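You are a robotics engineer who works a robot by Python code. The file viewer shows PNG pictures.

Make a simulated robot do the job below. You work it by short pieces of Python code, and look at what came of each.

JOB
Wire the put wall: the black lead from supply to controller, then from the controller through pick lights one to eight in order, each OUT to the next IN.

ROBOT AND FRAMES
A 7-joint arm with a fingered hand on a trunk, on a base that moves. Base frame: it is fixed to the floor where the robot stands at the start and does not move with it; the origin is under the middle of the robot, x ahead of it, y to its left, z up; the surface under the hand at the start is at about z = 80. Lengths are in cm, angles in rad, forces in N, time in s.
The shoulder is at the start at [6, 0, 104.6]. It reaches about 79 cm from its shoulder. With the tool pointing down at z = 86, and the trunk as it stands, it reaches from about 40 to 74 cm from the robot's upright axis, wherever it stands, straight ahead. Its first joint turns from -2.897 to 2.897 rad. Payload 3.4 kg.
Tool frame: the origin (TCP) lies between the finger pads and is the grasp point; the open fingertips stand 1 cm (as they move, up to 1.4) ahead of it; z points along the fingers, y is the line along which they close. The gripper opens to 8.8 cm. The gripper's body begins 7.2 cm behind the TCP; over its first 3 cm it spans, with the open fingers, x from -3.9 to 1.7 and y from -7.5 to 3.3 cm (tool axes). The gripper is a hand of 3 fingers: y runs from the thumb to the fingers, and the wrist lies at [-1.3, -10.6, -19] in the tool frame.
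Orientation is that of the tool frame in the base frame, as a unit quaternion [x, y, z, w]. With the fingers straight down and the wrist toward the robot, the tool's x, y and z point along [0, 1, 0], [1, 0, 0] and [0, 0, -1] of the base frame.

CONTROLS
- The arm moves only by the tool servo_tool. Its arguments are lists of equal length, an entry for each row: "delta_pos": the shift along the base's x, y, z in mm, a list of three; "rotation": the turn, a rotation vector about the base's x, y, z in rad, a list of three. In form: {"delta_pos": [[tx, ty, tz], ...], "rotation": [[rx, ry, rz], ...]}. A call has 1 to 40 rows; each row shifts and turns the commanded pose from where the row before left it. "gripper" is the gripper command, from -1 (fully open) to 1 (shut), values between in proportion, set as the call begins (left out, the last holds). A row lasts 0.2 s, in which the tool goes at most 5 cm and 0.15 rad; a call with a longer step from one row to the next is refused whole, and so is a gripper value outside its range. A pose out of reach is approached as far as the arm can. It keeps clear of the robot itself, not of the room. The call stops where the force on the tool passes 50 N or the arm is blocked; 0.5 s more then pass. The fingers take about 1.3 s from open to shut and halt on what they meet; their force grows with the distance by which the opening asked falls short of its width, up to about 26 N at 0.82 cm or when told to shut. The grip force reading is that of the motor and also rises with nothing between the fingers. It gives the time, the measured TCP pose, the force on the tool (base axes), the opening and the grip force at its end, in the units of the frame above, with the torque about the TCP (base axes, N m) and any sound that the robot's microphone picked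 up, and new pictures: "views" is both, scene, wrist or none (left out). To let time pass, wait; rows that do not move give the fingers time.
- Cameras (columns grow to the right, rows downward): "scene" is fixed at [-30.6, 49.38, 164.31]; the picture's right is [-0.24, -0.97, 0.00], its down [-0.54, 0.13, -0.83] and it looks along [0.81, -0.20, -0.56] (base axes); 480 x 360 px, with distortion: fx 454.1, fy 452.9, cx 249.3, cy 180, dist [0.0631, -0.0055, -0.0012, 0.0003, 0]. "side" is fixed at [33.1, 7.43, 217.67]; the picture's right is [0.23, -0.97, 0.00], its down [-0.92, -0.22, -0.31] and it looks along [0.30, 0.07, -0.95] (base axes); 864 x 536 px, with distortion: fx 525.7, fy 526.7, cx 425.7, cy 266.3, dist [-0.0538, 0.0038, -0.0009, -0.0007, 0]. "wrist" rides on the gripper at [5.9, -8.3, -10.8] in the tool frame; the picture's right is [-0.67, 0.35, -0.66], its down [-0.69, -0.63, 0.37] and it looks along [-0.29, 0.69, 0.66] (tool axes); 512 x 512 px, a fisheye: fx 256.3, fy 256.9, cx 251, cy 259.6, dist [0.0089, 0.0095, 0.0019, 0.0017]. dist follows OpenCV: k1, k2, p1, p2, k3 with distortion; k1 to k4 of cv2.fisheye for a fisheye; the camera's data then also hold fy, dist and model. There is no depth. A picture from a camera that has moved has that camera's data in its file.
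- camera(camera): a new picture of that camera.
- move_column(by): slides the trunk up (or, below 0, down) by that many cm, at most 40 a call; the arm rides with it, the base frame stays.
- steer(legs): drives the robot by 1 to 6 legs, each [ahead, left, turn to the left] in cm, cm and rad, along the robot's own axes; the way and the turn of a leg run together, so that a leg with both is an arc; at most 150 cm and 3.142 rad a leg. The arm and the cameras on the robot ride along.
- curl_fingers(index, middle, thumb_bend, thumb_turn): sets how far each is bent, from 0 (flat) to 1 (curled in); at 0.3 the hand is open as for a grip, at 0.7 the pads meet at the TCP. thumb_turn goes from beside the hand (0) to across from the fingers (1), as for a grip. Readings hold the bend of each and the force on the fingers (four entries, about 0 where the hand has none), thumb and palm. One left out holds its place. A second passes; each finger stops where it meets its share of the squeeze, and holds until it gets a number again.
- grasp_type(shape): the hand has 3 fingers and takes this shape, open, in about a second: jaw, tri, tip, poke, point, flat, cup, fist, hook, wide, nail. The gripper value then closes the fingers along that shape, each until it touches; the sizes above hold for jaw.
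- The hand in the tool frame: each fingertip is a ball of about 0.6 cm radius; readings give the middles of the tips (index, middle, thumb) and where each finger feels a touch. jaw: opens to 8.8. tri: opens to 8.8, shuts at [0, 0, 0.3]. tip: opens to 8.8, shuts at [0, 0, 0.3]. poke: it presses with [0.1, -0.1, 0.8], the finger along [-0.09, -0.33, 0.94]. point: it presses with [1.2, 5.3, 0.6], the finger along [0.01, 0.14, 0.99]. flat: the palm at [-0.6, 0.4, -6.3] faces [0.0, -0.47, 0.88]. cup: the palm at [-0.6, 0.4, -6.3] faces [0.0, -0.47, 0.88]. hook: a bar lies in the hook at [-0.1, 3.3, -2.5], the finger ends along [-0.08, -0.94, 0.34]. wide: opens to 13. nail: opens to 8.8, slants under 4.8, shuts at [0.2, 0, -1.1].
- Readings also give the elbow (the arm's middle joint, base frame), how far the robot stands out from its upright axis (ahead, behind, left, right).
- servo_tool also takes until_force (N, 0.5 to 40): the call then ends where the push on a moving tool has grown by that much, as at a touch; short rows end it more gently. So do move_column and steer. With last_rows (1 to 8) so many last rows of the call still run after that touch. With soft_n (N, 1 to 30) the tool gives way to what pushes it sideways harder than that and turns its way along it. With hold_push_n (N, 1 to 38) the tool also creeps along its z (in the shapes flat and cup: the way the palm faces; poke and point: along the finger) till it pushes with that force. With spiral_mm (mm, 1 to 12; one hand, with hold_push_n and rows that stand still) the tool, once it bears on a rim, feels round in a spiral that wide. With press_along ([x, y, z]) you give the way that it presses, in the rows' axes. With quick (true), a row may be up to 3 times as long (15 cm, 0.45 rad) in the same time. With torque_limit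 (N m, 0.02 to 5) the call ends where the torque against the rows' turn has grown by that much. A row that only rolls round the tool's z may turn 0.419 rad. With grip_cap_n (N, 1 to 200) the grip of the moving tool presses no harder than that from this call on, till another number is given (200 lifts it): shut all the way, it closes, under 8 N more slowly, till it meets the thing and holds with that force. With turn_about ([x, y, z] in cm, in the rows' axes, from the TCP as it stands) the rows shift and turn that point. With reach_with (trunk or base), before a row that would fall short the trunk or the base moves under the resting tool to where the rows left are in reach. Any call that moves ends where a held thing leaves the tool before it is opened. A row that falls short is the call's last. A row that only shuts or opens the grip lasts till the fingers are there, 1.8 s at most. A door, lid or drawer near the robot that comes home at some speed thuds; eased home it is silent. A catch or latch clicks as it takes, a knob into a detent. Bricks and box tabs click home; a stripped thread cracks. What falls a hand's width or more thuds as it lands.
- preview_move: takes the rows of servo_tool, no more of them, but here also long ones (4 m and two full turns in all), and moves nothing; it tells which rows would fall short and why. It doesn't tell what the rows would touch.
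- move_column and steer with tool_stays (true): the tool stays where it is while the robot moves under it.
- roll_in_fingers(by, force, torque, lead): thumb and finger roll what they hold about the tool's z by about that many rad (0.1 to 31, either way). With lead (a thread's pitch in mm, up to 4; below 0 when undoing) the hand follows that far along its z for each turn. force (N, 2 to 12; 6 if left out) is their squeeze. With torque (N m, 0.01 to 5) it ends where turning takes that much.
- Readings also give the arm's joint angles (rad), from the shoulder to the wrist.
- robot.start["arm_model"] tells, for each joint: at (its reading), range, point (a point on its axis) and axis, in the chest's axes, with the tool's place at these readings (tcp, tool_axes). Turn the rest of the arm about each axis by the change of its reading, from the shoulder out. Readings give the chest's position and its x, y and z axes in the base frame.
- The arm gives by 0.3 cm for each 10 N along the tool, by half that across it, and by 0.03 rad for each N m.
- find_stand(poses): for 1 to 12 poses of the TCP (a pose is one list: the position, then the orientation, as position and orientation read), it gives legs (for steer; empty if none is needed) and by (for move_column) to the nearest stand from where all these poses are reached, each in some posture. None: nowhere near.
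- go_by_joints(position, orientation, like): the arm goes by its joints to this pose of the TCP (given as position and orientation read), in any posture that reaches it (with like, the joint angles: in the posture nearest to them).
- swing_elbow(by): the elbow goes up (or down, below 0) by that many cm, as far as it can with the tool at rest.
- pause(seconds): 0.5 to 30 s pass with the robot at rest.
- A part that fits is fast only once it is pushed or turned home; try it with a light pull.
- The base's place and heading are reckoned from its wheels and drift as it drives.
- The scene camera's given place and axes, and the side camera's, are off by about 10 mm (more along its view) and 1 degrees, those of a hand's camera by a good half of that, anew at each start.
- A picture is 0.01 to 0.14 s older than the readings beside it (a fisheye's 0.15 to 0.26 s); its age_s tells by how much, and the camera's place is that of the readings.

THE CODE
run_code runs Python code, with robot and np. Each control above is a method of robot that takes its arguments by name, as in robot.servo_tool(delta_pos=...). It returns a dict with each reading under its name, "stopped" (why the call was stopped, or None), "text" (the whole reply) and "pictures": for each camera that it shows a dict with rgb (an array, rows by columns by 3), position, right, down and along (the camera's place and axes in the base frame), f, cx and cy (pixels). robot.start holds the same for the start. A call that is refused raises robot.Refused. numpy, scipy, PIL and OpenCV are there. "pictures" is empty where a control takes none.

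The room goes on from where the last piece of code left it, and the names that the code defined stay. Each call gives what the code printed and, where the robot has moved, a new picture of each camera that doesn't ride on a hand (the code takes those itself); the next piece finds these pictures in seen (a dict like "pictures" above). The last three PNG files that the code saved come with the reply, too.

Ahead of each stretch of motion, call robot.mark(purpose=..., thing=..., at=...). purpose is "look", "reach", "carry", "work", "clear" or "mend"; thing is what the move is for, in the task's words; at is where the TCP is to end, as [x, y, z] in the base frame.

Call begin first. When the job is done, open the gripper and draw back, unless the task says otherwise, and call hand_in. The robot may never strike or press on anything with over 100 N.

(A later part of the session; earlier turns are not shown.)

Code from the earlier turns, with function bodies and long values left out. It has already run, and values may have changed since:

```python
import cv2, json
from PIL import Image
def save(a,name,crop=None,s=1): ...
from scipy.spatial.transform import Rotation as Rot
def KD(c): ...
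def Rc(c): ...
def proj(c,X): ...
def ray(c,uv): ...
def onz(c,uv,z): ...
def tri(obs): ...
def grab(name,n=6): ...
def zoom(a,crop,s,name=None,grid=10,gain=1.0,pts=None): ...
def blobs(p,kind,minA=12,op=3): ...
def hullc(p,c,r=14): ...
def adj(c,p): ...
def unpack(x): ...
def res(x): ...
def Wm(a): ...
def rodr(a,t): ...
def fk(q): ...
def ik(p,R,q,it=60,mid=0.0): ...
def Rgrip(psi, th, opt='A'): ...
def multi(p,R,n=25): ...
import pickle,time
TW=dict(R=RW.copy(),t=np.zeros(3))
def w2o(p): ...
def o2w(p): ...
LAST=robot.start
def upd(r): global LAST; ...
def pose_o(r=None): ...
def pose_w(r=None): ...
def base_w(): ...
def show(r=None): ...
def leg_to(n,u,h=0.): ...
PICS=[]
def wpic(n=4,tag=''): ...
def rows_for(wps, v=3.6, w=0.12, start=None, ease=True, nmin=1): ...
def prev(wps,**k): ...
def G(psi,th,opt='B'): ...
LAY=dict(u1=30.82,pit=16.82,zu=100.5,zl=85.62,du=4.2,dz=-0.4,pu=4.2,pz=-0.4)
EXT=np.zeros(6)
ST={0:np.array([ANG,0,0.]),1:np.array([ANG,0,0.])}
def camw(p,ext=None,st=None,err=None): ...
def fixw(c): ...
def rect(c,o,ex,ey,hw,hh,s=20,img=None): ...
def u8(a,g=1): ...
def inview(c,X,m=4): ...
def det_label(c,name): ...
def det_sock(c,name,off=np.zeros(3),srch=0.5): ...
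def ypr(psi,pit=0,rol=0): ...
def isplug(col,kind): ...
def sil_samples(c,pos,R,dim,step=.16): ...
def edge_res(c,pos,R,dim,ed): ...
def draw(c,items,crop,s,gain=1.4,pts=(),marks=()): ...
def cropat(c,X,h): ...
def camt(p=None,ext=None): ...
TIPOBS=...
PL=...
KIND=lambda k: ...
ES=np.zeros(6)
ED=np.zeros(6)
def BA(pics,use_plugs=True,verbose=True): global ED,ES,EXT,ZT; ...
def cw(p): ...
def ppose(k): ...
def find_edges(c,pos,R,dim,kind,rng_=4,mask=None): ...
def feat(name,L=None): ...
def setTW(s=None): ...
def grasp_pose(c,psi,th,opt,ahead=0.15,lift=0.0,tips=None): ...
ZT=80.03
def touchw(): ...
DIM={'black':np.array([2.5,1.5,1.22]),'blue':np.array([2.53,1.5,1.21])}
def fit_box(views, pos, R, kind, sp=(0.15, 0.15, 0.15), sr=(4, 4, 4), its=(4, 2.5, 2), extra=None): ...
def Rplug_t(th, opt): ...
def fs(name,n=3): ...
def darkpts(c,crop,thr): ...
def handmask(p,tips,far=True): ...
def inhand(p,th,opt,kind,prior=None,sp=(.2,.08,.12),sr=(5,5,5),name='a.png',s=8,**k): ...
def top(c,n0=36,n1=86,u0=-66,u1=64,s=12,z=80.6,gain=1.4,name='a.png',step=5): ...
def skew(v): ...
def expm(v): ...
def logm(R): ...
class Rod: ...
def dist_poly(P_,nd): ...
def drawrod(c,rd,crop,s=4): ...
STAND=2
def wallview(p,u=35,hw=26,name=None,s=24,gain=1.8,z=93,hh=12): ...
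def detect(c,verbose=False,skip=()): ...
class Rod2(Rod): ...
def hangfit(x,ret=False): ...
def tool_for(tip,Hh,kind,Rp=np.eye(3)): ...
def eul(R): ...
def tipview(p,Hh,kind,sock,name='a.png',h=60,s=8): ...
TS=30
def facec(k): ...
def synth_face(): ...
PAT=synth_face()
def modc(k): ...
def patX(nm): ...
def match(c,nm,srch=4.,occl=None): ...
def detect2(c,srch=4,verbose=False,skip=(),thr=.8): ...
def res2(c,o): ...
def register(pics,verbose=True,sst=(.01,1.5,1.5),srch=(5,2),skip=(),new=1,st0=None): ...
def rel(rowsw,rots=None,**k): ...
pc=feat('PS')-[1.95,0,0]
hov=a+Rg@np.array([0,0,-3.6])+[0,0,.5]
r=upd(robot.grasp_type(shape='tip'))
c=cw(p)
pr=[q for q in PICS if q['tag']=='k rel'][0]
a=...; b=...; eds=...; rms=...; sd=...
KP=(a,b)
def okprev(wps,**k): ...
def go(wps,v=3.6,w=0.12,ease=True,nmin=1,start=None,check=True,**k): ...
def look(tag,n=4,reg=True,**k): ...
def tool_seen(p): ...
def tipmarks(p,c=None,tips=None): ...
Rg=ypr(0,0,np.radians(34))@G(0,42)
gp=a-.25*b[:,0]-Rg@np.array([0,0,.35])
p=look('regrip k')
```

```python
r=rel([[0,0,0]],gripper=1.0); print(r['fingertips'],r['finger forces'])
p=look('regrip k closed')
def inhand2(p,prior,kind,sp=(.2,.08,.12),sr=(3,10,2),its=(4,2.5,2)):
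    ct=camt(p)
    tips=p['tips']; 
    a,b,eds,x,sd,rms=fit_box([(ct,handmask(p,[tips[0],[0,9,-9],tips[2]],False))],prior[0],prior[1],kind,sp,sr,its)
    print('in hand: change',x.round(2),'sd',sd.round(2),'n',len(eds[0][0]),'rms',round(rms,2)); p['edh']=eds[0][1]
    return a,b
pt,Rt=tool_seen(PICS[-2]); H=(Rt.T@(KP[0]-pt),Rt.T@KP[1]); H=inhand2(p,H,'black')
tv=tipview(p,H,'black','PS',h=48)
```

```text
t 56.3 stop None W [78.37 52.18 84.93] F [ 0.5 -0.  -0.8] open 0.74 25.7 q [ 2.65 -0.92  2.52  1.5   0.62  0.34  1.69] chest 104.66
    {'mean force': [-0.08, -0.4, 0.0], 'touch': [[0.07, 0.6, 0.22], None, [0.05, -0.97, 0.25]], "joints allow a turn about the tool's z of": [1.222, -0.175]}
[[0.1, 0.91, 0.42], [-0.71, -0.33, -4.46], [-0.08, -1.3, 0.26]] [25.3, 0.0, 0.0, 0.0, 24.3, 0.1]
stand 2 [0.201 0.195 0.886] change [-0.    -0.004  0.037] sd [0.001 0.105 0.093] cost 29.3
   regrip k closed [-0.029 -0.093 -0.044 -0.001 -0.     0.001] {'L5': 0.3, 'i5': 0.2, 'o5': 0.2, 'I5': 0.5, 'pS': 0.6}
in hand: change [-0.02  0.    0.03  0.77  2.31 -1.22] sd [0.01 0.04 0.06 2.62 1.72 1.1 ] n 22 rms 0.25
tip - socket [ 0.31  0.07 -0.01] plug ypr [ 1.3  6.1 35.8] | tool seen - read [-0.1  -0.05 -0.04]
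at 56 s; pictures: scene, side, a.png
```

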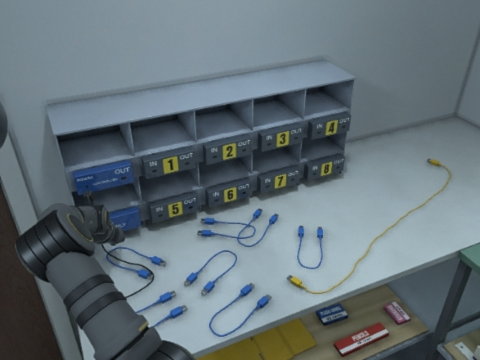

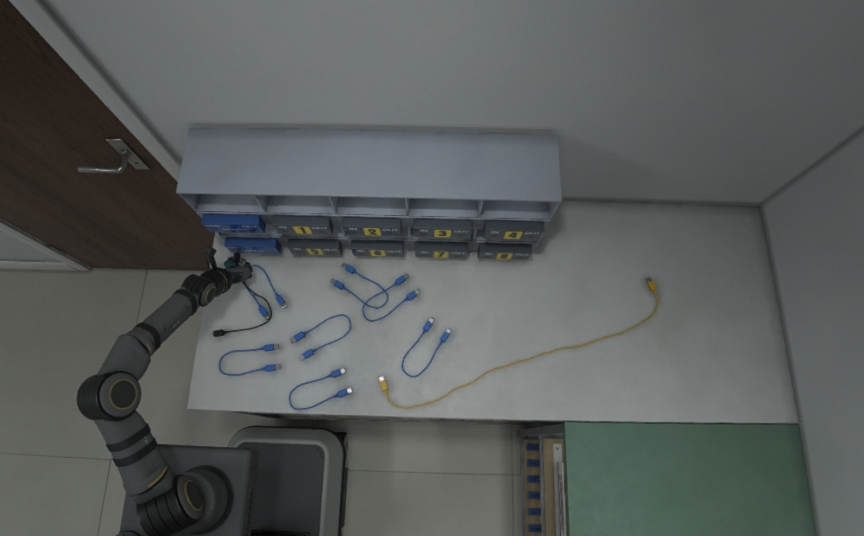

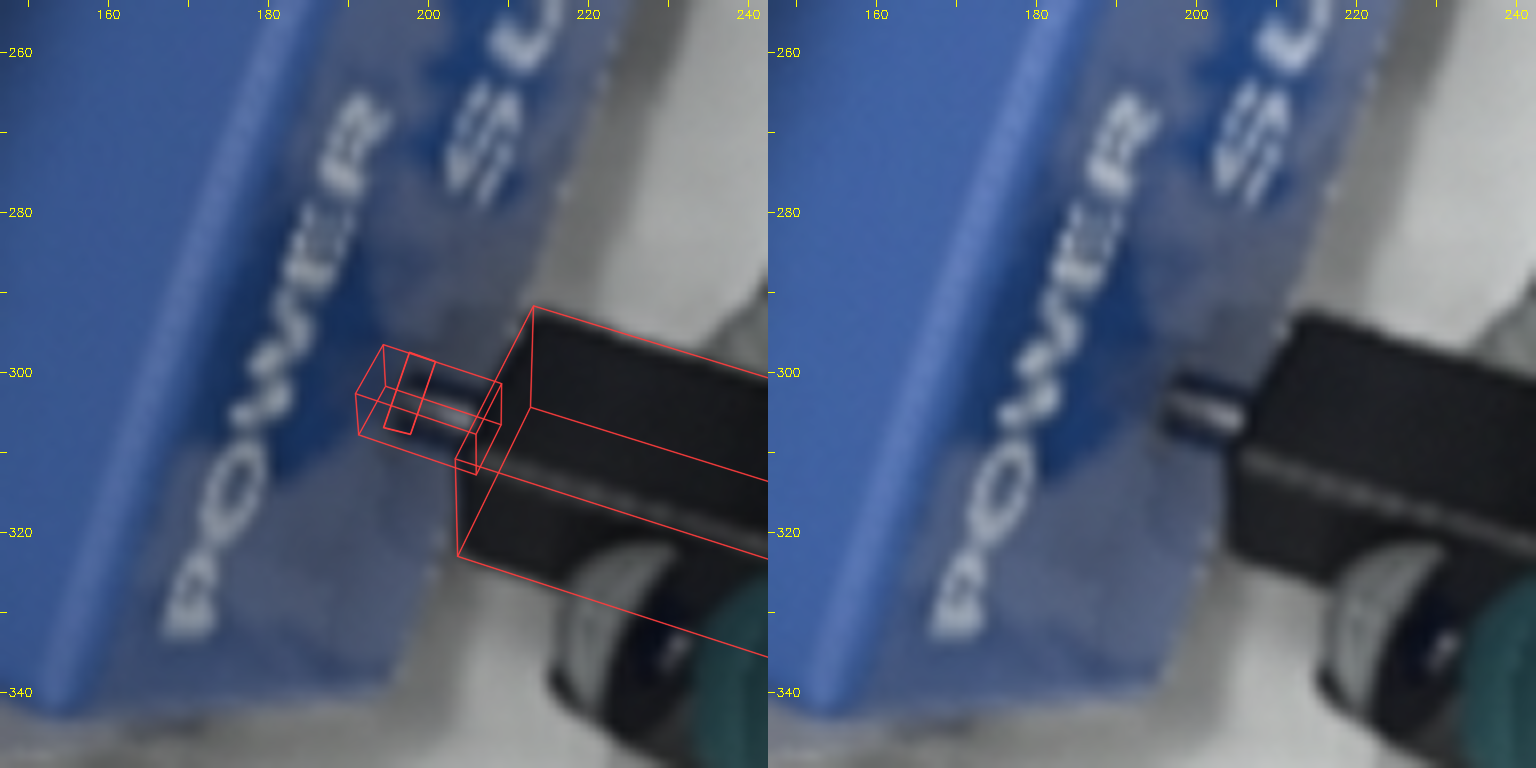

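```python
robot.mark(purpose='work',thing='black lead into supply',at=w2o(pose_w()[0]+[.7,0,.3]).tolist())
rv=np.radians([0,7.3,-1.0]); piv=feat('PS')+[.1,0,0]; P_=tool_seen(p)[0]
d=piv+Rot.from_rotvec(rv).apply(P_-piv)-P_; print(d)
r=rel([d/2,d/2,[0,0,0],[0,0,0]],[rv/2,rv/2,[0,0,0],[0,0,0]])
p=look('level k'); H=inhand2(p,H,'black'); tv=tipview(p,H,'black','PS',h=48,name='b.png')
P0=pose_w()[0].copy()
r=rel([[.1,0,0]]*12,until_force=13)
print('moved',pose_w()[0]-P0, r['moment'],r['finger forces'],r['fingertips'])
p=look('push k3'); H=inhand2(p,H,'black'); tv=tipview(p,H,'black','PS',h=48)
```

```text
[-0.009  0.045  0.328]
t 57.3 stop None W [78.2  52.07 85.2 ] F [ 0.1 -0.  -0.2] open 0.72 26.2 q [ 2.6  -1.    2.37  1.36  0.68  0.6   1.71] chest 104.44
    {'mean force': [-0.16, -0.06, -0.53], 'touch': [[0.12, 0.61, 0.27], None, [0.05, -0.84, 0.17]], "joints allow a turn about the tool's z of": [0.873, -0.524]}
stand 2 [0.201 0.181 0.89 ] change [-0.    -0.014  0.004] sd [0.001 0.097 0.09 ] cost 30.2
   level k [ 0.001  0.036 -0.052  0.002  0.     0.001] {'L5': 0.3, 'i5': 0.5}
in hand: change [ 0.01 -0.01  0.01 -0.56  0.06 -0.09] sd [0.02 0.04 0.06 2.71 1.7  1.14] n 22 rms 0.18
tip - socket [ 0.2   0.19 -0.03] plug ypr [ 0.1 -1.2 35.6] | tool seen - read [-0.06  0.21  0.02]
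t 60.1 stop None W [79.11 52.1  85.3 ] F [-10.2  -0.9  -2.6] open 0.69 26.5 q [ 2.53 -1.12  2.19  1.3   0.92  0.71  1.62] chest 104.27
    {'touch': [[0.0, 0.77, 0.42], None, [-0.06, -0.86, 0.13]], "joints allow a turn about the tool's z of": [0.698, -0.524], 'heard': 'snap'}
moved [0.912 0.018 0.1  ] [-0.02, 0.03, -0.03] [26.1, 0.1, 0.1, 0.0, 25.1, 0.0] [[0.1, 0.91, 0.42], [-0.73, -0.12, -4.84], [-0.05, -1.15, 0.21]]
stand 2 [0.201 0.194 0.898] change [0.    0.012 0.009] sd [0.001 0.097 0.09 ] cost 30.3
   push k3 [-0.01  -0.04   0.047 -0.002 -0.     0.   ] {'L5': 0.4, 'i5': 0.6}
in hand: change [-0.15 -0.03 -0.04 -0.67  1.1   1.31] sd [0.02 0.05 0.06 2.67 1.63 1.06] n 20 rms 0.28
tip - socket [ 0.89  0.07 -0.13] plug ypr [ 1.7 -1.5 34.8] | tool seen - read [-0.13  0.04 -0.12]
at 60 s; pictures: scene, side, b.png, a.png
```

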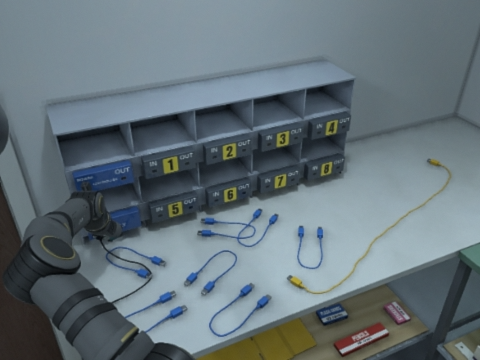

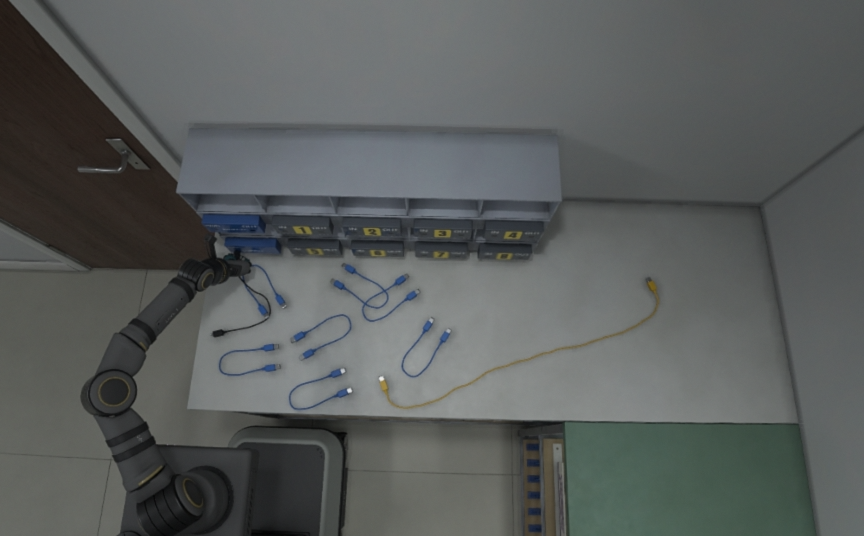

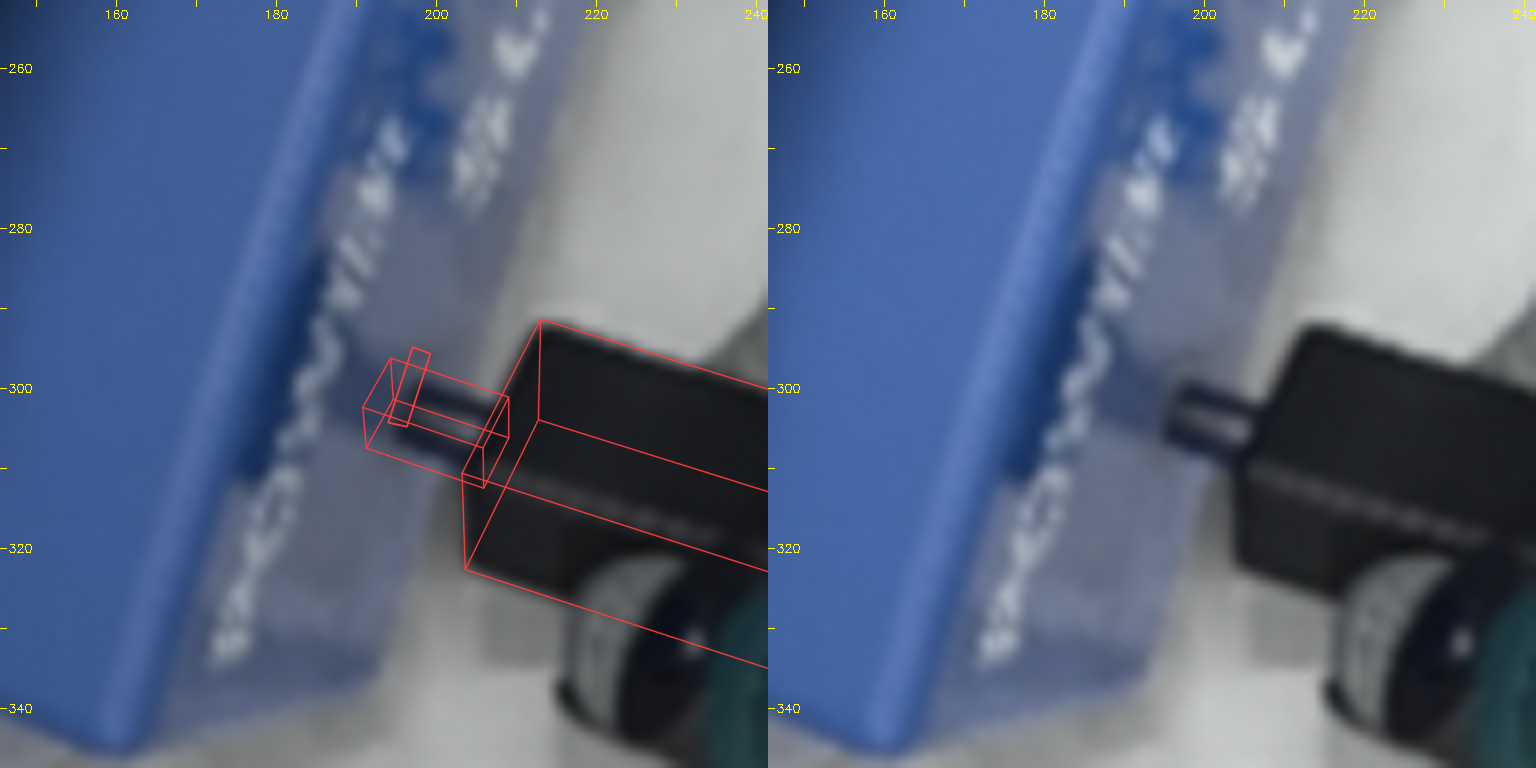

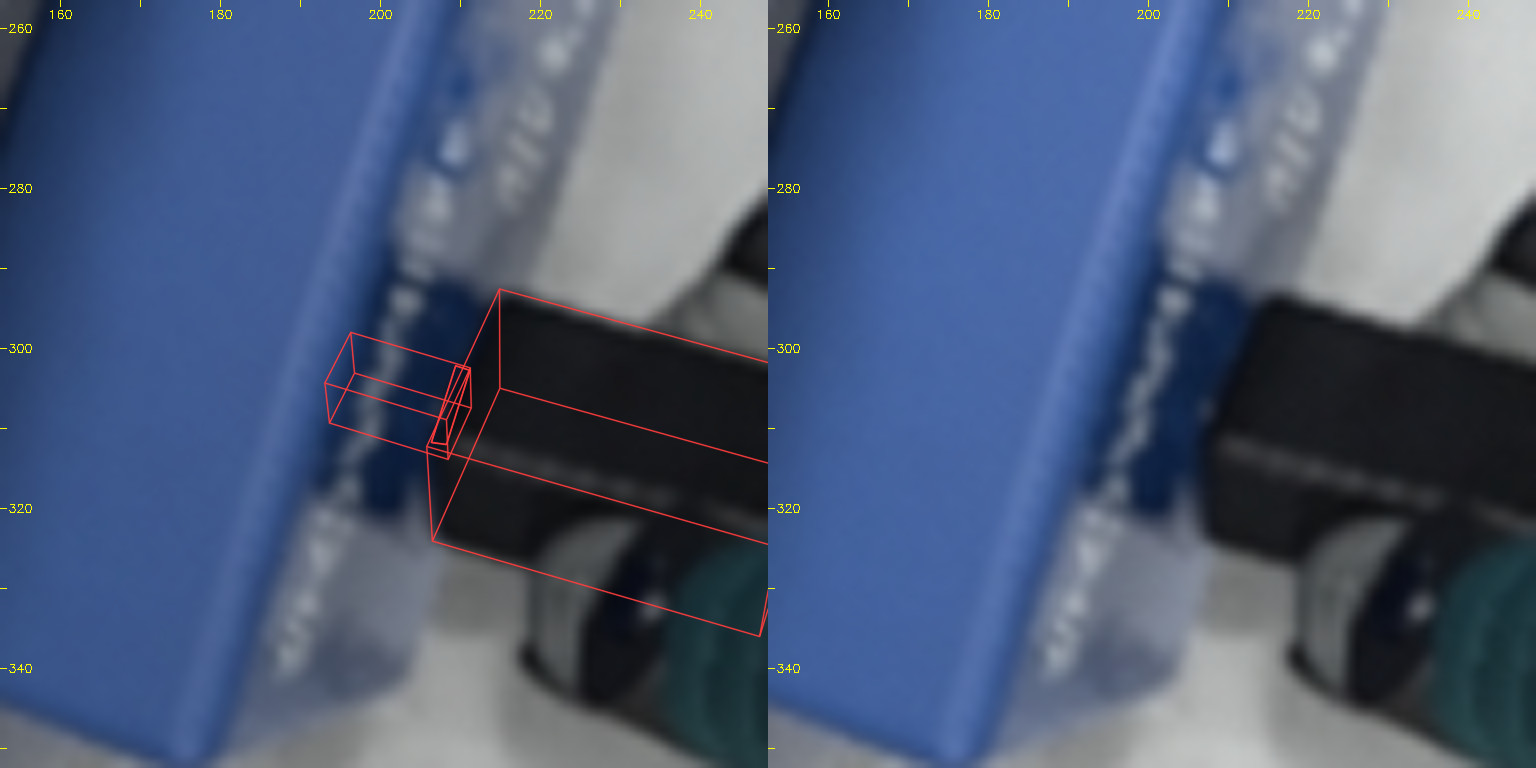

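```python
r=rel([[-.25,0,0],[-.2,0,0],[0,0,0],[0,0,0]])
p=look('pull k',reg=False); H3=inhand2(p,H,'black'); tv=tipview(p,H3,'black','PS',h=48)
cs,cd=fs('scene'),fs('side')
top(cd,u0=20,u1=66,s=24,name='b.png');
```

```text
t 61.0 stop None W [78.97 52.33 85.25] F [-2.6  0.2 -1. ] open 0.69 25.7 q [ 2.52 -1.11  2.19  1.31  0.92  0.7   1.61] chest 104.32
    {'mean force': [-3.31, -1.06, -1.33], 'touch': [[0.12, 0.65, 0.46], None, [0.06, -0.83, 0.18]], "joints allow a turn about the tool's z of": [0.873, -0.524]}
in hand: change [ 0.09 -0.    0.01  0.49  0.75 -0.78] sd [0.02 0.04 0.06 2.59 1.69 1.1 ] n 22 rms 0.32
tip - socket [ 0.94  0.15 -0.04] plug ypr [ 1.5 -2.5 35.4] | tool seen - read [-0.04 -0.11  0.05]
at 61 s; pictures: scene, side, a.png, b.png
```

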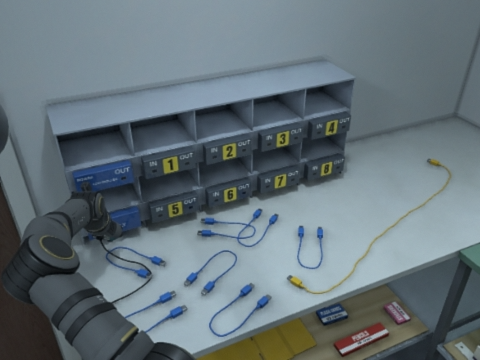

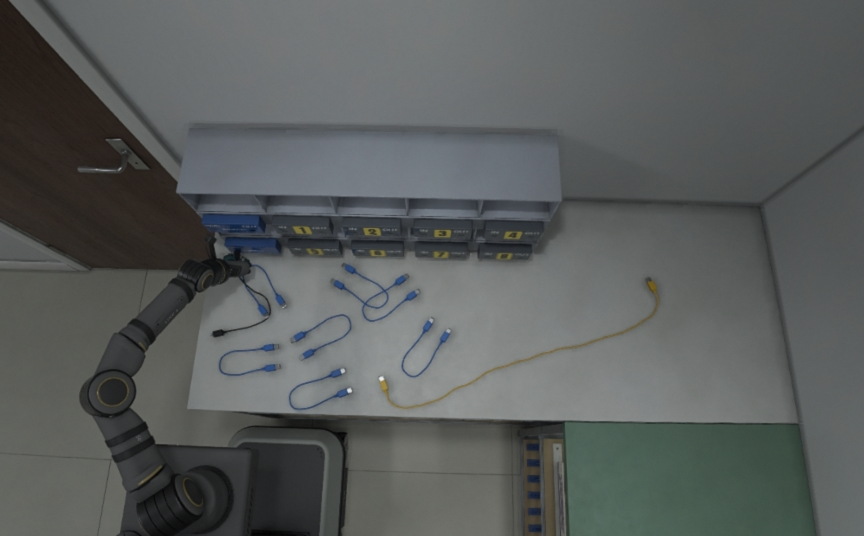

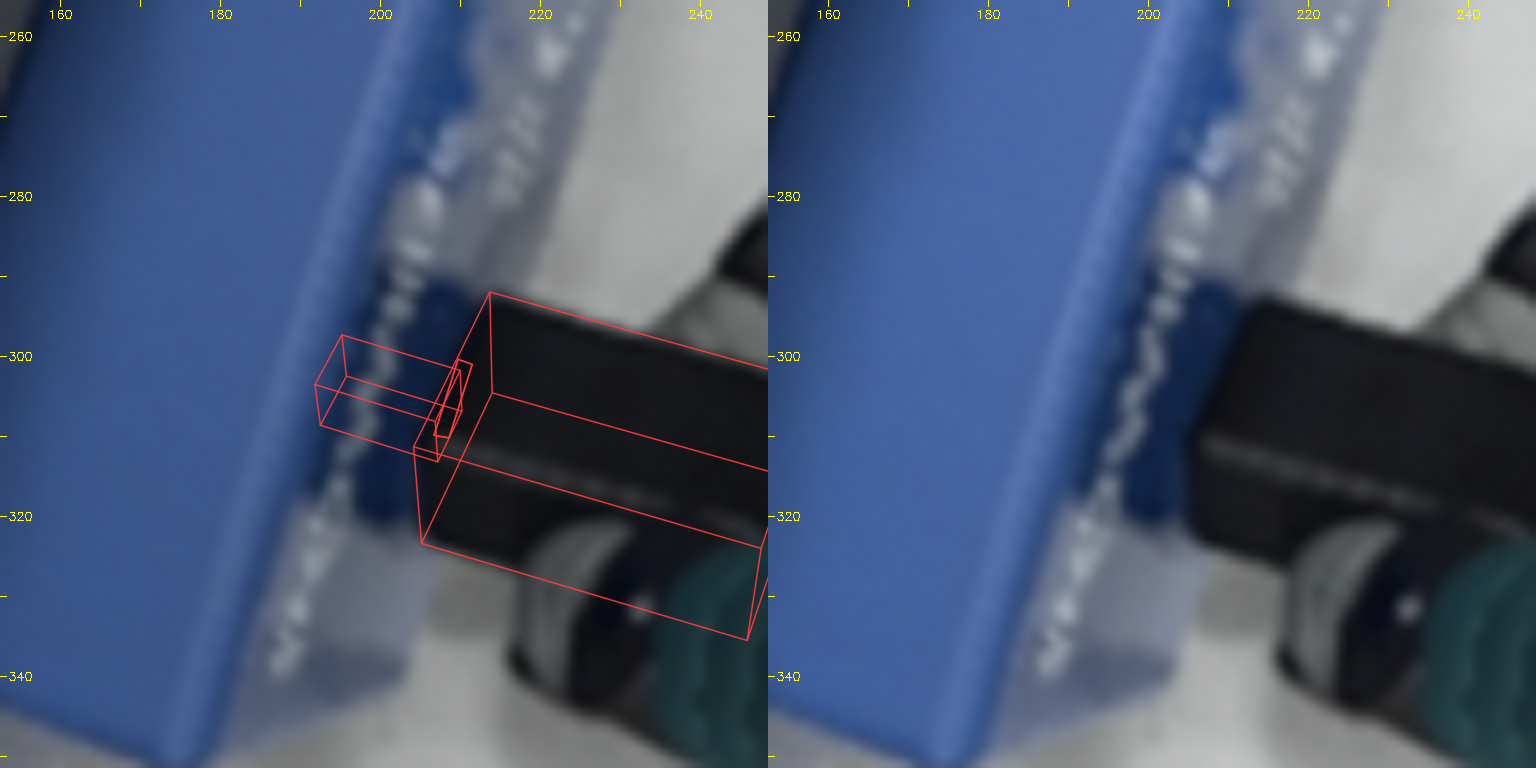

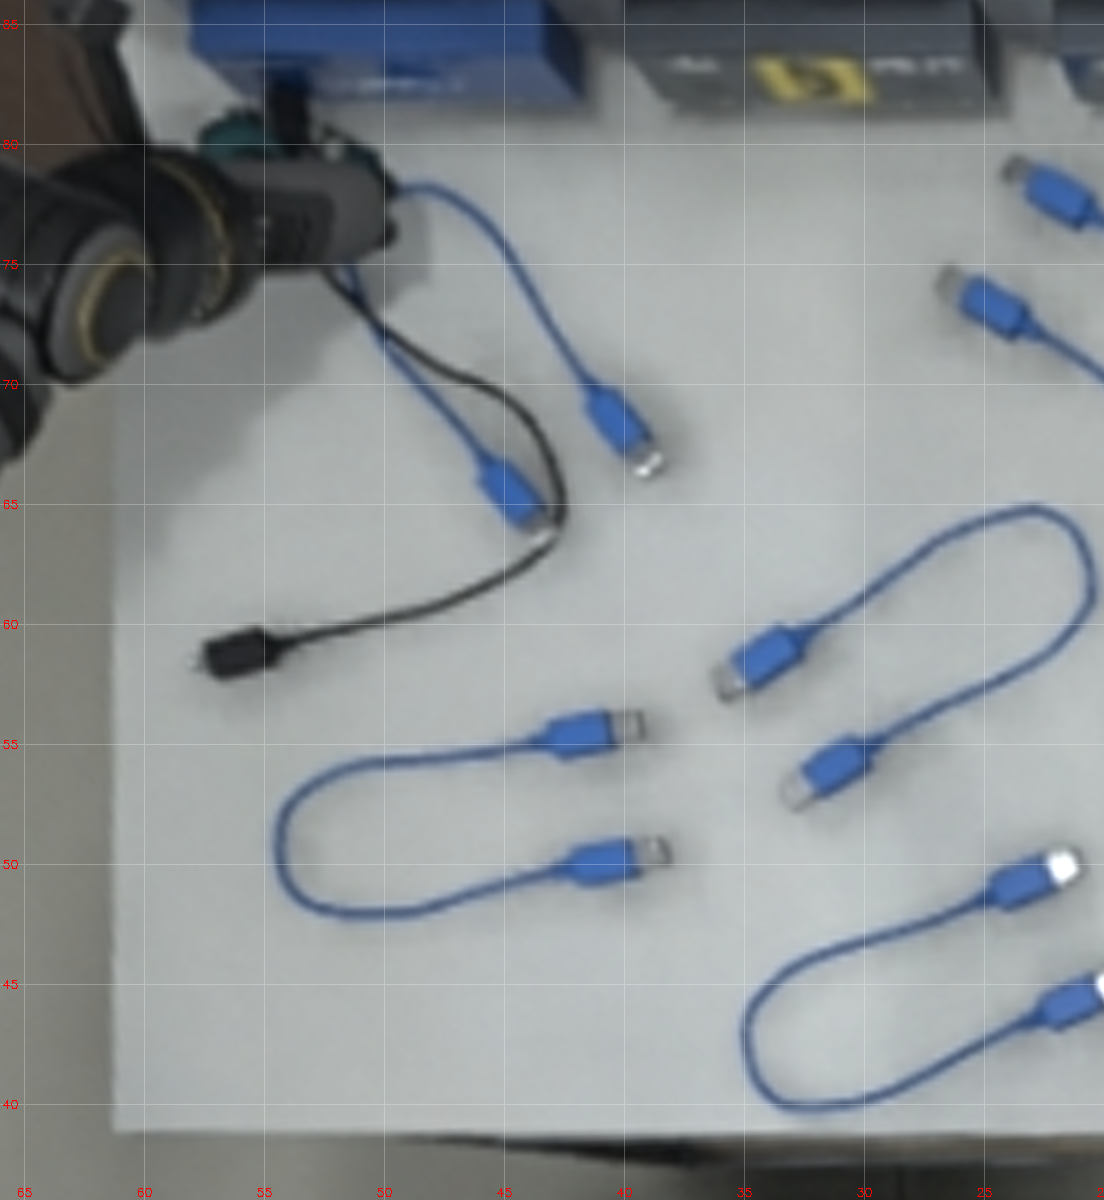

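```python
r=rel([[-.22,0,0],[-.18,0,0],[0,0,0],[0,0,0]])
p=look('pull k2',reg=False); H3=inhand2(p,H,'black'); tv=tipview(p,H3,'black','PS',h=48)
X0=np.array([58.7,56,80.9])
a,b,eds,x,sd,rms=fit_box([(cs,None),(cd,None)],X0,ypr(np.radians(100),np.radians(-5)),'black',sp=(.3,.3,.3),sr=(20,20,20),its=(3,2,2))
print(a,eul(b),sd,rms); K2=(a,b)
Image.fromarray(np.hstack([draw(q,[(a,b,DIM['black'])],cropat(q,a,14),20,pts=e_[1]) for q,e_ in zip((cs,cd),eds)])).save('b.png')
P_,R_=pose_w(); Rg=G(100,40)
way=[(P_-3*R_[:,2],None),([68,54,93],G(45,40)),([58.7,53.5,85],Rg),([58.7,56,81],None),([62,55,90],G(70,40)),([73,52.3,100],G(0,40)),([79.3,52.3,100.3],None)]
prev(way)
```

```text
t 61.9 stop None W [78.8  52.32 85.29] F [ 2.6  0.9 -0.4] open 0.71 26.2 q [ 2.51 -1.1   2.19  1.33  0.92  0.69  1.6 ] chest 104.39
    {'mean force': [3.4, 1.24, -0.96], 'touch': [[0.1, 0.59, 0.24], None, [0.17, -0.99, 0.22]], "joints allow a turn about the tool's z of": [0.873, -0.524]}
in hand: change [ 0.23 -0.    0.05  0.43 -0.3  -1.53] sd [0.02 0.04 0.06 2.65 1.9  1.21] n 21 rms 0.51
tip - socket [ 0.91  0.19 -0.15] plug ypr [ 0.5 -1.8 35.3] | tool seen - read [-0.04 -0.02 -0.16]
[58.758 56.01  80.451] [104.772   9.2    -3.738] [0.067 0.044 0.075 3.911 5.342 3.089] 0.6927784775454757
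38 rows: every row is in reach
fingertips at the last pose, as now bent (base frame): [[67.8, 67.0, 100.1], [63.7, 67.3, 103.6], [67.3, 69.2, 100.3]]
at 62 s; pictures: scene, side, a.png, b.png
```

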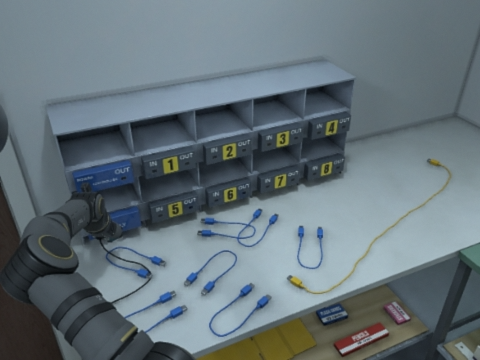

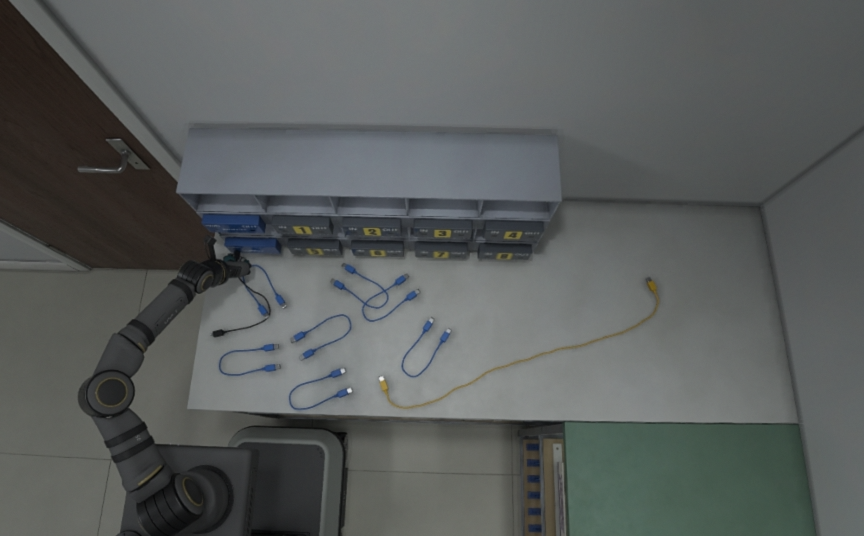

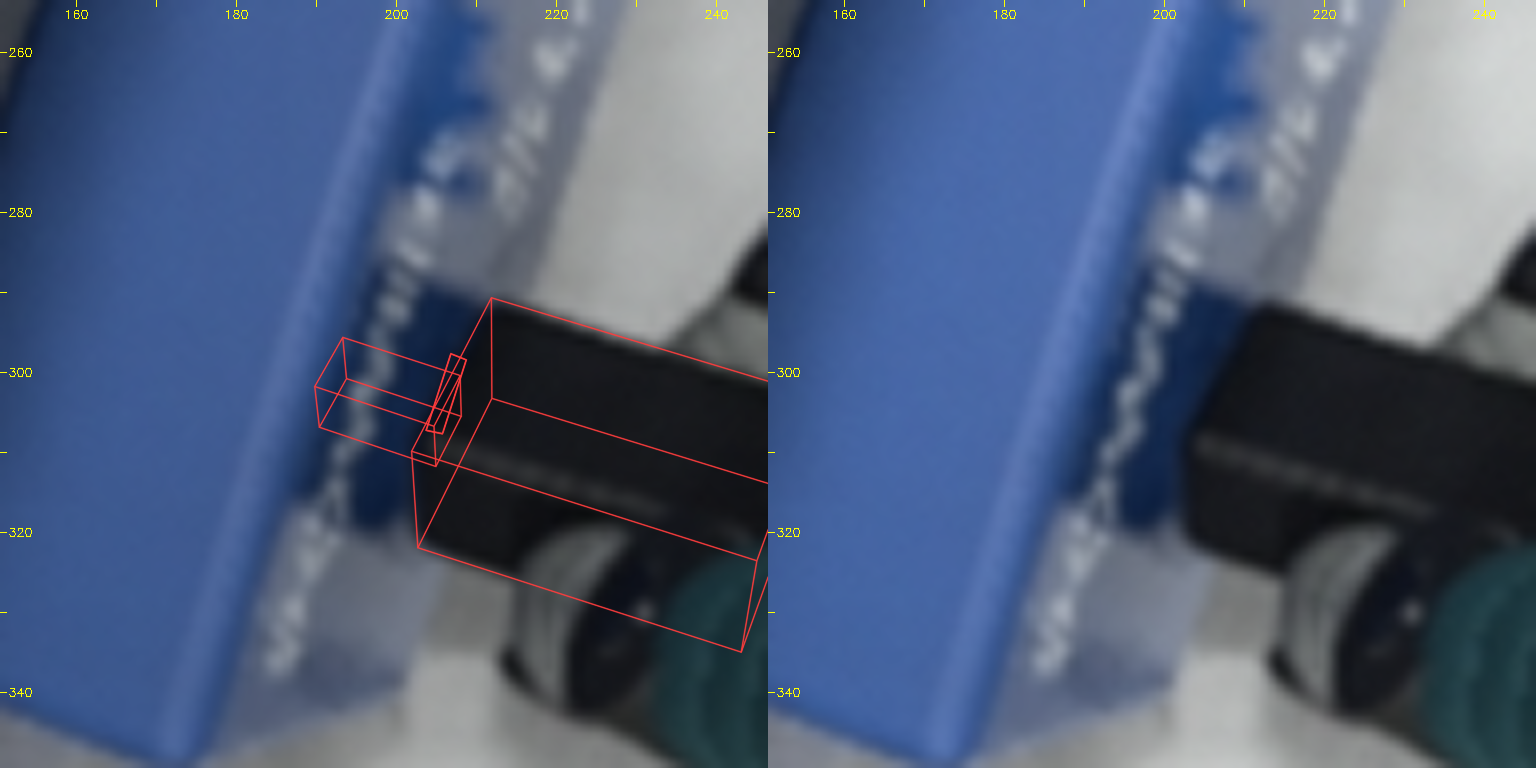

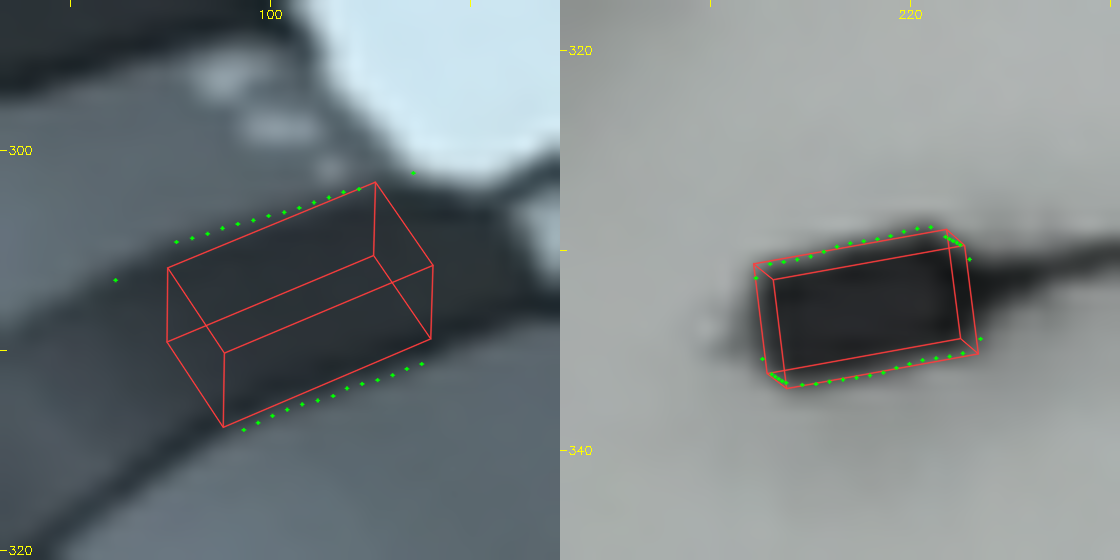

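```python
def release(g=0.2):
    r=upd(robot.servo_tool(delta_pos=[[0,0,0]],rotation=[[0,0,0]],gripper=g)); show(); return r
def pinch_pose(a,b,th,opt,back=.2,up=0.):
    R=b@G(0,th,opt)
    return a-back*b[:,0]+up*b[:,2]-R@np.array([0,-.1,.3]),R
robot.mark(purpose='clear',thing='black lead plug in supply',at=w2o(P_-3*R_[:,2]).tolist())
release()
robot.mark(purpose='reach',thing='black lead, other plug',at=w2o([58.7,56,81.2]).tolist())
P_,R_=pose_w()
gp,gR=pinch_pose(np.array([58.75,56,80.68]),ypr(np.radians(104)),40,'B',up=.15)
go([(P_-3*R_[:,2],None),([67,53.5,91],G(50,40)),(gp-2*gR[:,2]+[0,0,1.5],gR)],v=3)
p=look('hover k2'); c=cw(p); cs,cd=fs('scene'),fs('side')
def fit_flat(views,x,y,psi,kind,sp=.4,sa=8,tilt=.5,its=(6,3,2)):
    return fit_box(views,np.array([x,y,ZT+.65]),ypr(np.radians(psi)),kind,sp=(sp,sp,.06),sr=(tilt,tilt,sa),its=its)
hm=lambda p:handmask(p,p['tips'])
a,b,eds,x,sd,rms=fit_flat([(c,hm(p))],58.75,56,104,'black'); print(a,eul(b),sd,rms,len(eds[0][0]))
Image.fromarray(draw(c,[(a,b,DIM['black'])],cropat(c,a,60),7,pts=eds[0][1],marks=tipmarks(p))).save('a.png')
zoom(p['flt'],(0,0,512,512),2,'c.png',gain=1.3,grid=20);
```

```text
t 63.3 stop None W [78.75 52.02 85.29] F [-0.3  0.6  0. ] open 3.49 0.1 q [ 2.51 -1.1   2.19  1.34  0.92  0.69  1.6 ] chest 104.28
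    {'mean force': [1.29, 0.61, 0.11], "joints allow a turn about the tool's z of": [0.873, -0.524]}
t 68.1 stop None W [59.38 54.56 84.2 ] F [-0.1  0.6 -0.2] open 3.51 0.0 q [ 2.58 -1.04  2.12  2.01  1.96  1.51 -1.46] chest 104.61
    {"joints allow a turn about the tool's z of": [2.967, -0.873]}
   err [0.13 0.16 0.11] [-0.32  0.25  0.04]
stand 2 [0.203 0.322 0.828] change [ 0.001  0.128 -0.07 ] sd [0.001 0.099 0.09 ] cost 45.1
   hover k2 [-0.152 -0.042  0.167  0.    -0.005 -0.006] {'I5': 0.5, 'pC': 0.6, 'PC': 0.2, 'pS': 0.4}
[58.578 55.851 80.605] [104.552   0.028  -0.063] [0.023 0.031 0.055 0.494 0.491 0.968] 0.6055456505537968 29
at 68 s; pictures: scene, side, a.png, c.png
```

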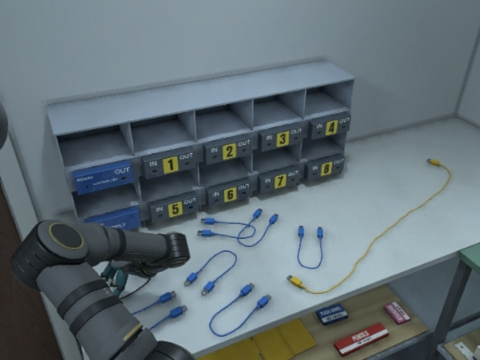

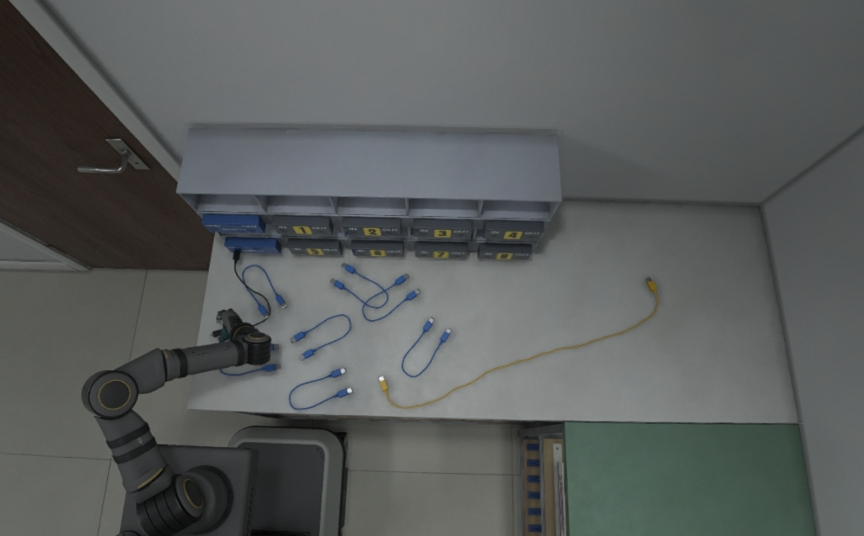

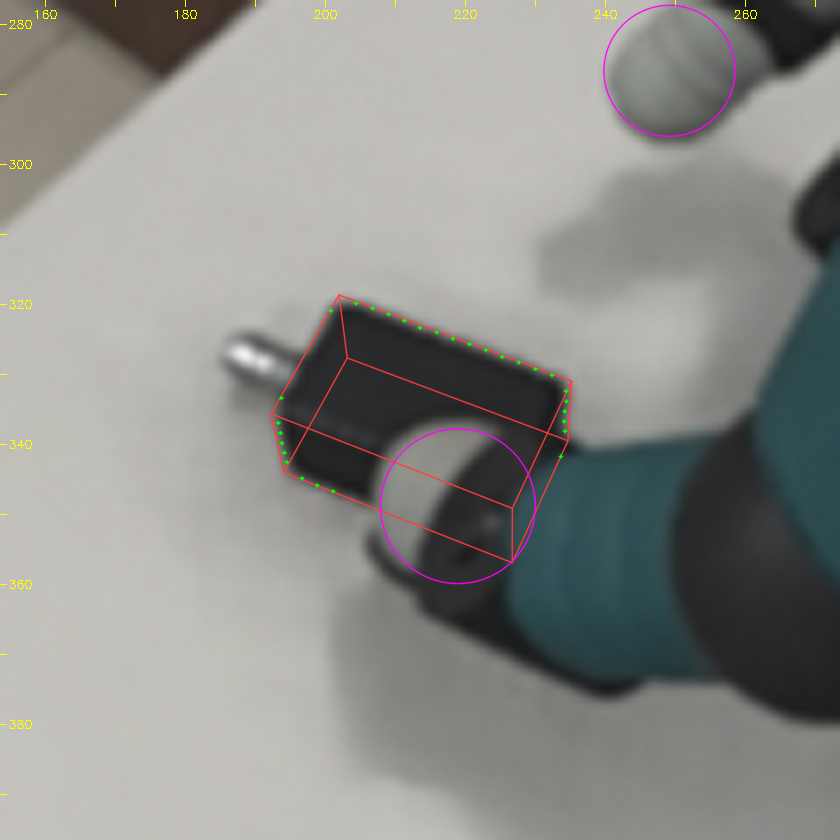

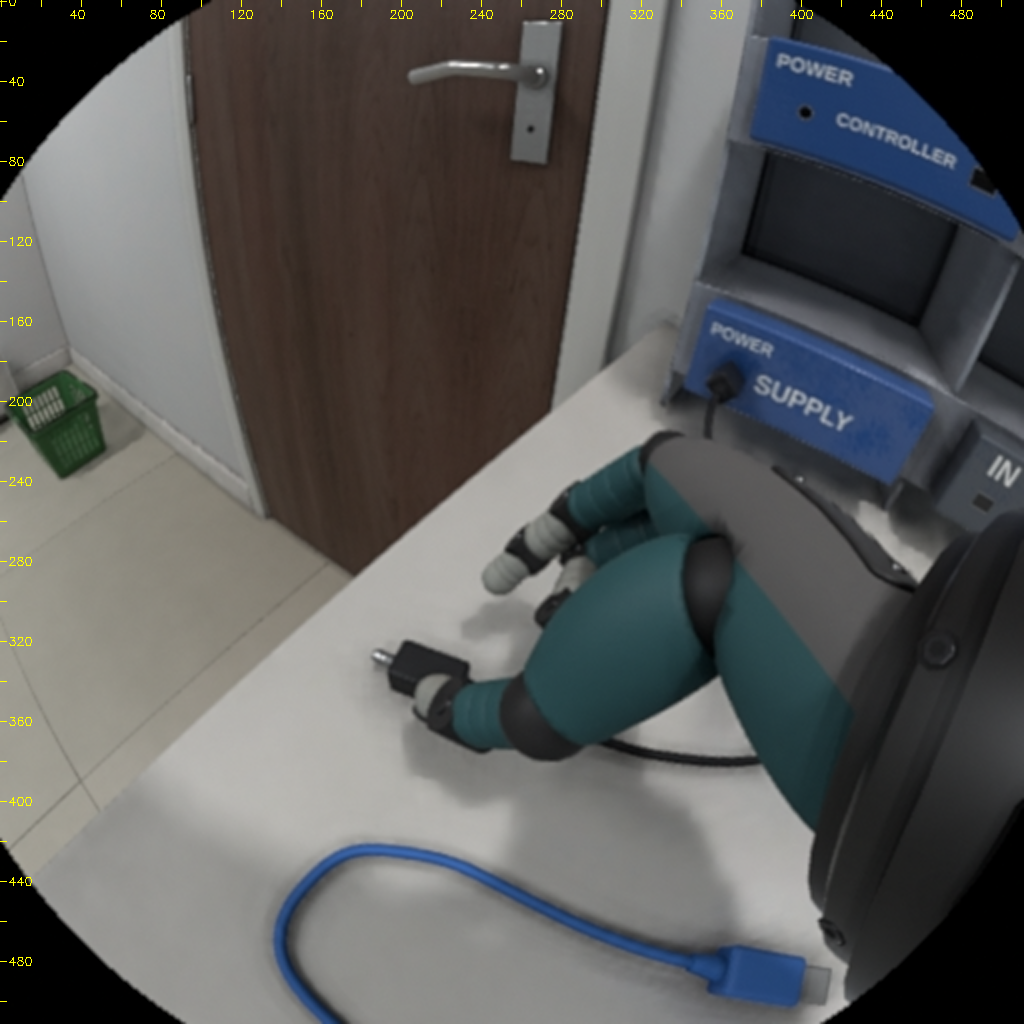

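```python
PL['K2']=[a[0],a[1],np.radians(eul(b)[0])]; p['ed']={'K2':eds[0]}
KIND=lambda k:{'k':'black','K':'black','y':'yellow','Y':'yellow'}.get(k[0],'blue')
rob=lambda q,c=2:np.sign(q)*np.sqrt(c*c*np.log1p(q*q/c/c))
from scipy.sparse import lil_matrix
def BA2(pics,verbose=True,free_patch=True):
    global EXT,ES,ED
    sts=sorted({p['stand'] for p in pics}); pks=sorted({k for p in pics for k in p.get('ed',{})})
    pn=['i','o','p','c']
    x0=np.r_[EXT,LAY['zu'],ZTV[0],np.zeros(8),np.concatenate([ST[s] for s in sts]),np.concatenate([p['err'] for p in pics]),np.array([PL[k] for k in pks]).ravel()]
    iS=16; iE=iS+3*len(sts); iP=iE+6*len(pics); zu0=LAY['zu']
    XP=[np.array([patX(k) for k in p.get('o2',{})]).reshape(-1,3) for p in pics]
    def glob(x): return np.r_[x[:3]/.4,x[3:6]/.007,(x[7]-ZT)/.05,x[8:16]/.04,(proj(camt(pics[0],x[:6]),[t for t,_ in TIPOBS])-np.array([o for _,o in TIPOBS])).ravel()/3,(x[iS:iE]-x0[iS:iE])/np.tile([.05,5,5],len(sts))]
    def one(x,i):
        p=pics[i]; j=iS+3*sts.index(p['stand']); e=x[iE+6*i:iE+6*i+6]; c=camw(p,x[:6],x[j:j+3],e); r=[e[:3]/.08,e[3:]/.003]; o=p.get('o2',{})
        if o:
            X=XP[i]+[0,0,x[6]-zu0]
            for m,k in enumerate(o):
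                if k[0] in pn: X[m,1:]+=x[8+2*pn.index(k[0]):10+2*pn.index(k[0])]
            r.append(rob(np.concatenate([W_@(q-v) for q,(v,W_) in zip(proj(c,X),o.values())])))
        for k,ed_ in p.get('ed',{}).items():
            Q=x[iP+3*pks.index(k):][:3]; r.append(rob(edge_res(c,np.array([Q[0],Q[1],x[7]+.65]),ypr(Q[2]),DIM[KIND(k)],ed_)/.9))
        return np.concatenate(r)
    x=x0.copy()
    for it in range(6):
        Js=[];rs=[]
        for i in range(-1,len(pics)):
            fn=glob if i<0 else (lambda x,i=i:one(x,i)); r=fn(x); J=np.zeros((len(r),len(x)))
            if i<0: idx=list(range(iE))
            else:
                j=iS+3*sts.index(pics[i]['stand']); idx=list(range(16))+[j,j+1,j+2]+list(range(iE+6*i,iE+6*i+6))+[iP+3*pks.index(k)+m for k in pics[i].get('ed',{}) for m in range(3)]
            for m in idx: y=x.copy(); y[m]+=1e-5; J[:,m]=(fn(y)-r)/1e-5
            Js.append(J); rs.append(r)
        J=np.vstack(Js); r=np.concatenate(rs); Hh=J.T@J; d=-np.linalg.solve(Hh+1e-6*np.eye(len(x)),J.T@r); x+=d*(.7 if it<5 else .5)
    sd=np.sqrt(np.diag(np.linalg.inv(Hh+1e-6*np.eye(len(x)))))
    EXT=x[:6]; LAY['zu']=x[6]; ZTV[0]=x[7]
    for m,k in enumerate(pn):
        T,M,(cx_,cy_),ty=PAT[k]; du,dz=x[8+2*m:10+2*m]; A=np.float32([[1,0,-du*TS],[0,1,-dz*TS]]); 
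        PAT[k]=(cv2.warpAffine(T,A,T.shape[::-1],flags=cv2.INTER_LINEAR),M,(cx_-du,cy_-dz),ty)
    for j,s in enumerate(sts): ST[s]=x[iS+3*j:iS+3*j+3]
    for i,p in enumerate(pics): p['err']=x[iE+6*i:iE+6*i+6]
    for j,k in enumerate(pks): PL[k]=x[iP+3*j:iP+3*j+3]
    setTW()
    if verbose:
        print('cost',round(r@r/2,1),len(r),'EXT',EXT,'sd',sd[:6],'zu',x[6],sd[6],'zt',x[7],'patch',x[8:16]); print({s:ST[s] for s in sts})
        E=x[iE:iP].reshape(-1,6); print('err rms',E.std(0)); 
        if verbose==2:
            for p in pics: print(p['tag'],p['err'],len(p.get('o2',{})))
ZTV=[ZT]
for q in PICS:
    q.setdefault('err',np.zeros(6)); q.setdefault('ed',{})
    if q['tag']!='lift k1' and q['tag']!='stand2': q['o2']=detect2(cw(q),4)
def calpics(): return [q for q in PICS if len(q.get('o2',{}))>=2 or q.get('ed')]
t0=time.time(); BA2(calpics(),2); print(time.time()-t0, PL['K2'])
```

```text
cost 153.5 1103 EXT [ 0.513 -0.313 -0.045  0.006  0.001 -0.004] sd [0.042 0.041 0.044 0.001 0.001 0.001] zu 100.96592441008801 0.0509184570415868 zt 79.95275195725259 patch [-0.014  0.008 -0.005  0.018 -0.025 -0.039  0.004 -0.039]
{0: array([0.204, 0.429, 1.083]), 1: array([0.208, 0.348, 0.77 ]), 2: array([0.205, 0.497, 0.656])}
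err rms [0.06  0.067 0.071 0.001 0.001 0.003]
start [ 0.     0.    -0.005  0.002 -0.001  0.   ] 14
stand1 [-0.035 -0.079  0.09   0.002 -0.001  0.004] 18
way1 [ 0.046 -0.182 -0.011  0.001 -0.001 -0.004] 35
hover k1 [-0.136  0.004  0.002 -0.003 -0.001 -0.008] 19
pre k1 [ 0.023  0.133  0.104 -0.003  0.004  0.005] 19
grip k1 [ 0.007  0.036 -0.015  0.001 -0.001  0.001] 19
lift k1 b [ 0.091  0.095 -0.048  0.001 -0.001  0.002] 21
hang k [ 0.005 -0.007  0.021  0.     0.     0.002] 22
stand2b [ 0.007  0.047 -0.001  0.     0.001  0.001] 16
k mid [ 0.016  0.057 -0.135  0.002  0.002  0.   ] 15
k pre S [-0.061  0.014  0.01  -0.     0.001 -0.002] 3
tip open [ 0.038 -0.014  0.124  0.001  0.001  0.001] 11
regrip k [ 0.028 -0.025 -0.051 -0.    -0.001  0.002] 5
regrip k closed [ 0.028 -0.025 -0.047  0.    -0.001  0.002] 5
level k [ 0.047  0.06  -0.069  0.003 -0.001  0.002] 2
push k3 [ 0.03  -0.019  0.028 -0.001 -0.001  0.001] 2
pull k [ 0.009  0.006 -0.014  0.001 -0.     0.001] 2
pull k2 [ 0.021 -0.031  0.048 -0.002 -0.001  0.   ] 2
hover k2 [-0.161 -0.069  0.168 -0.    -0.004 -0.007] 4
1.746995449066162 [58.651 55.887  1.83 ]
at 68 s; pictures: none, as the robot has not moved
```

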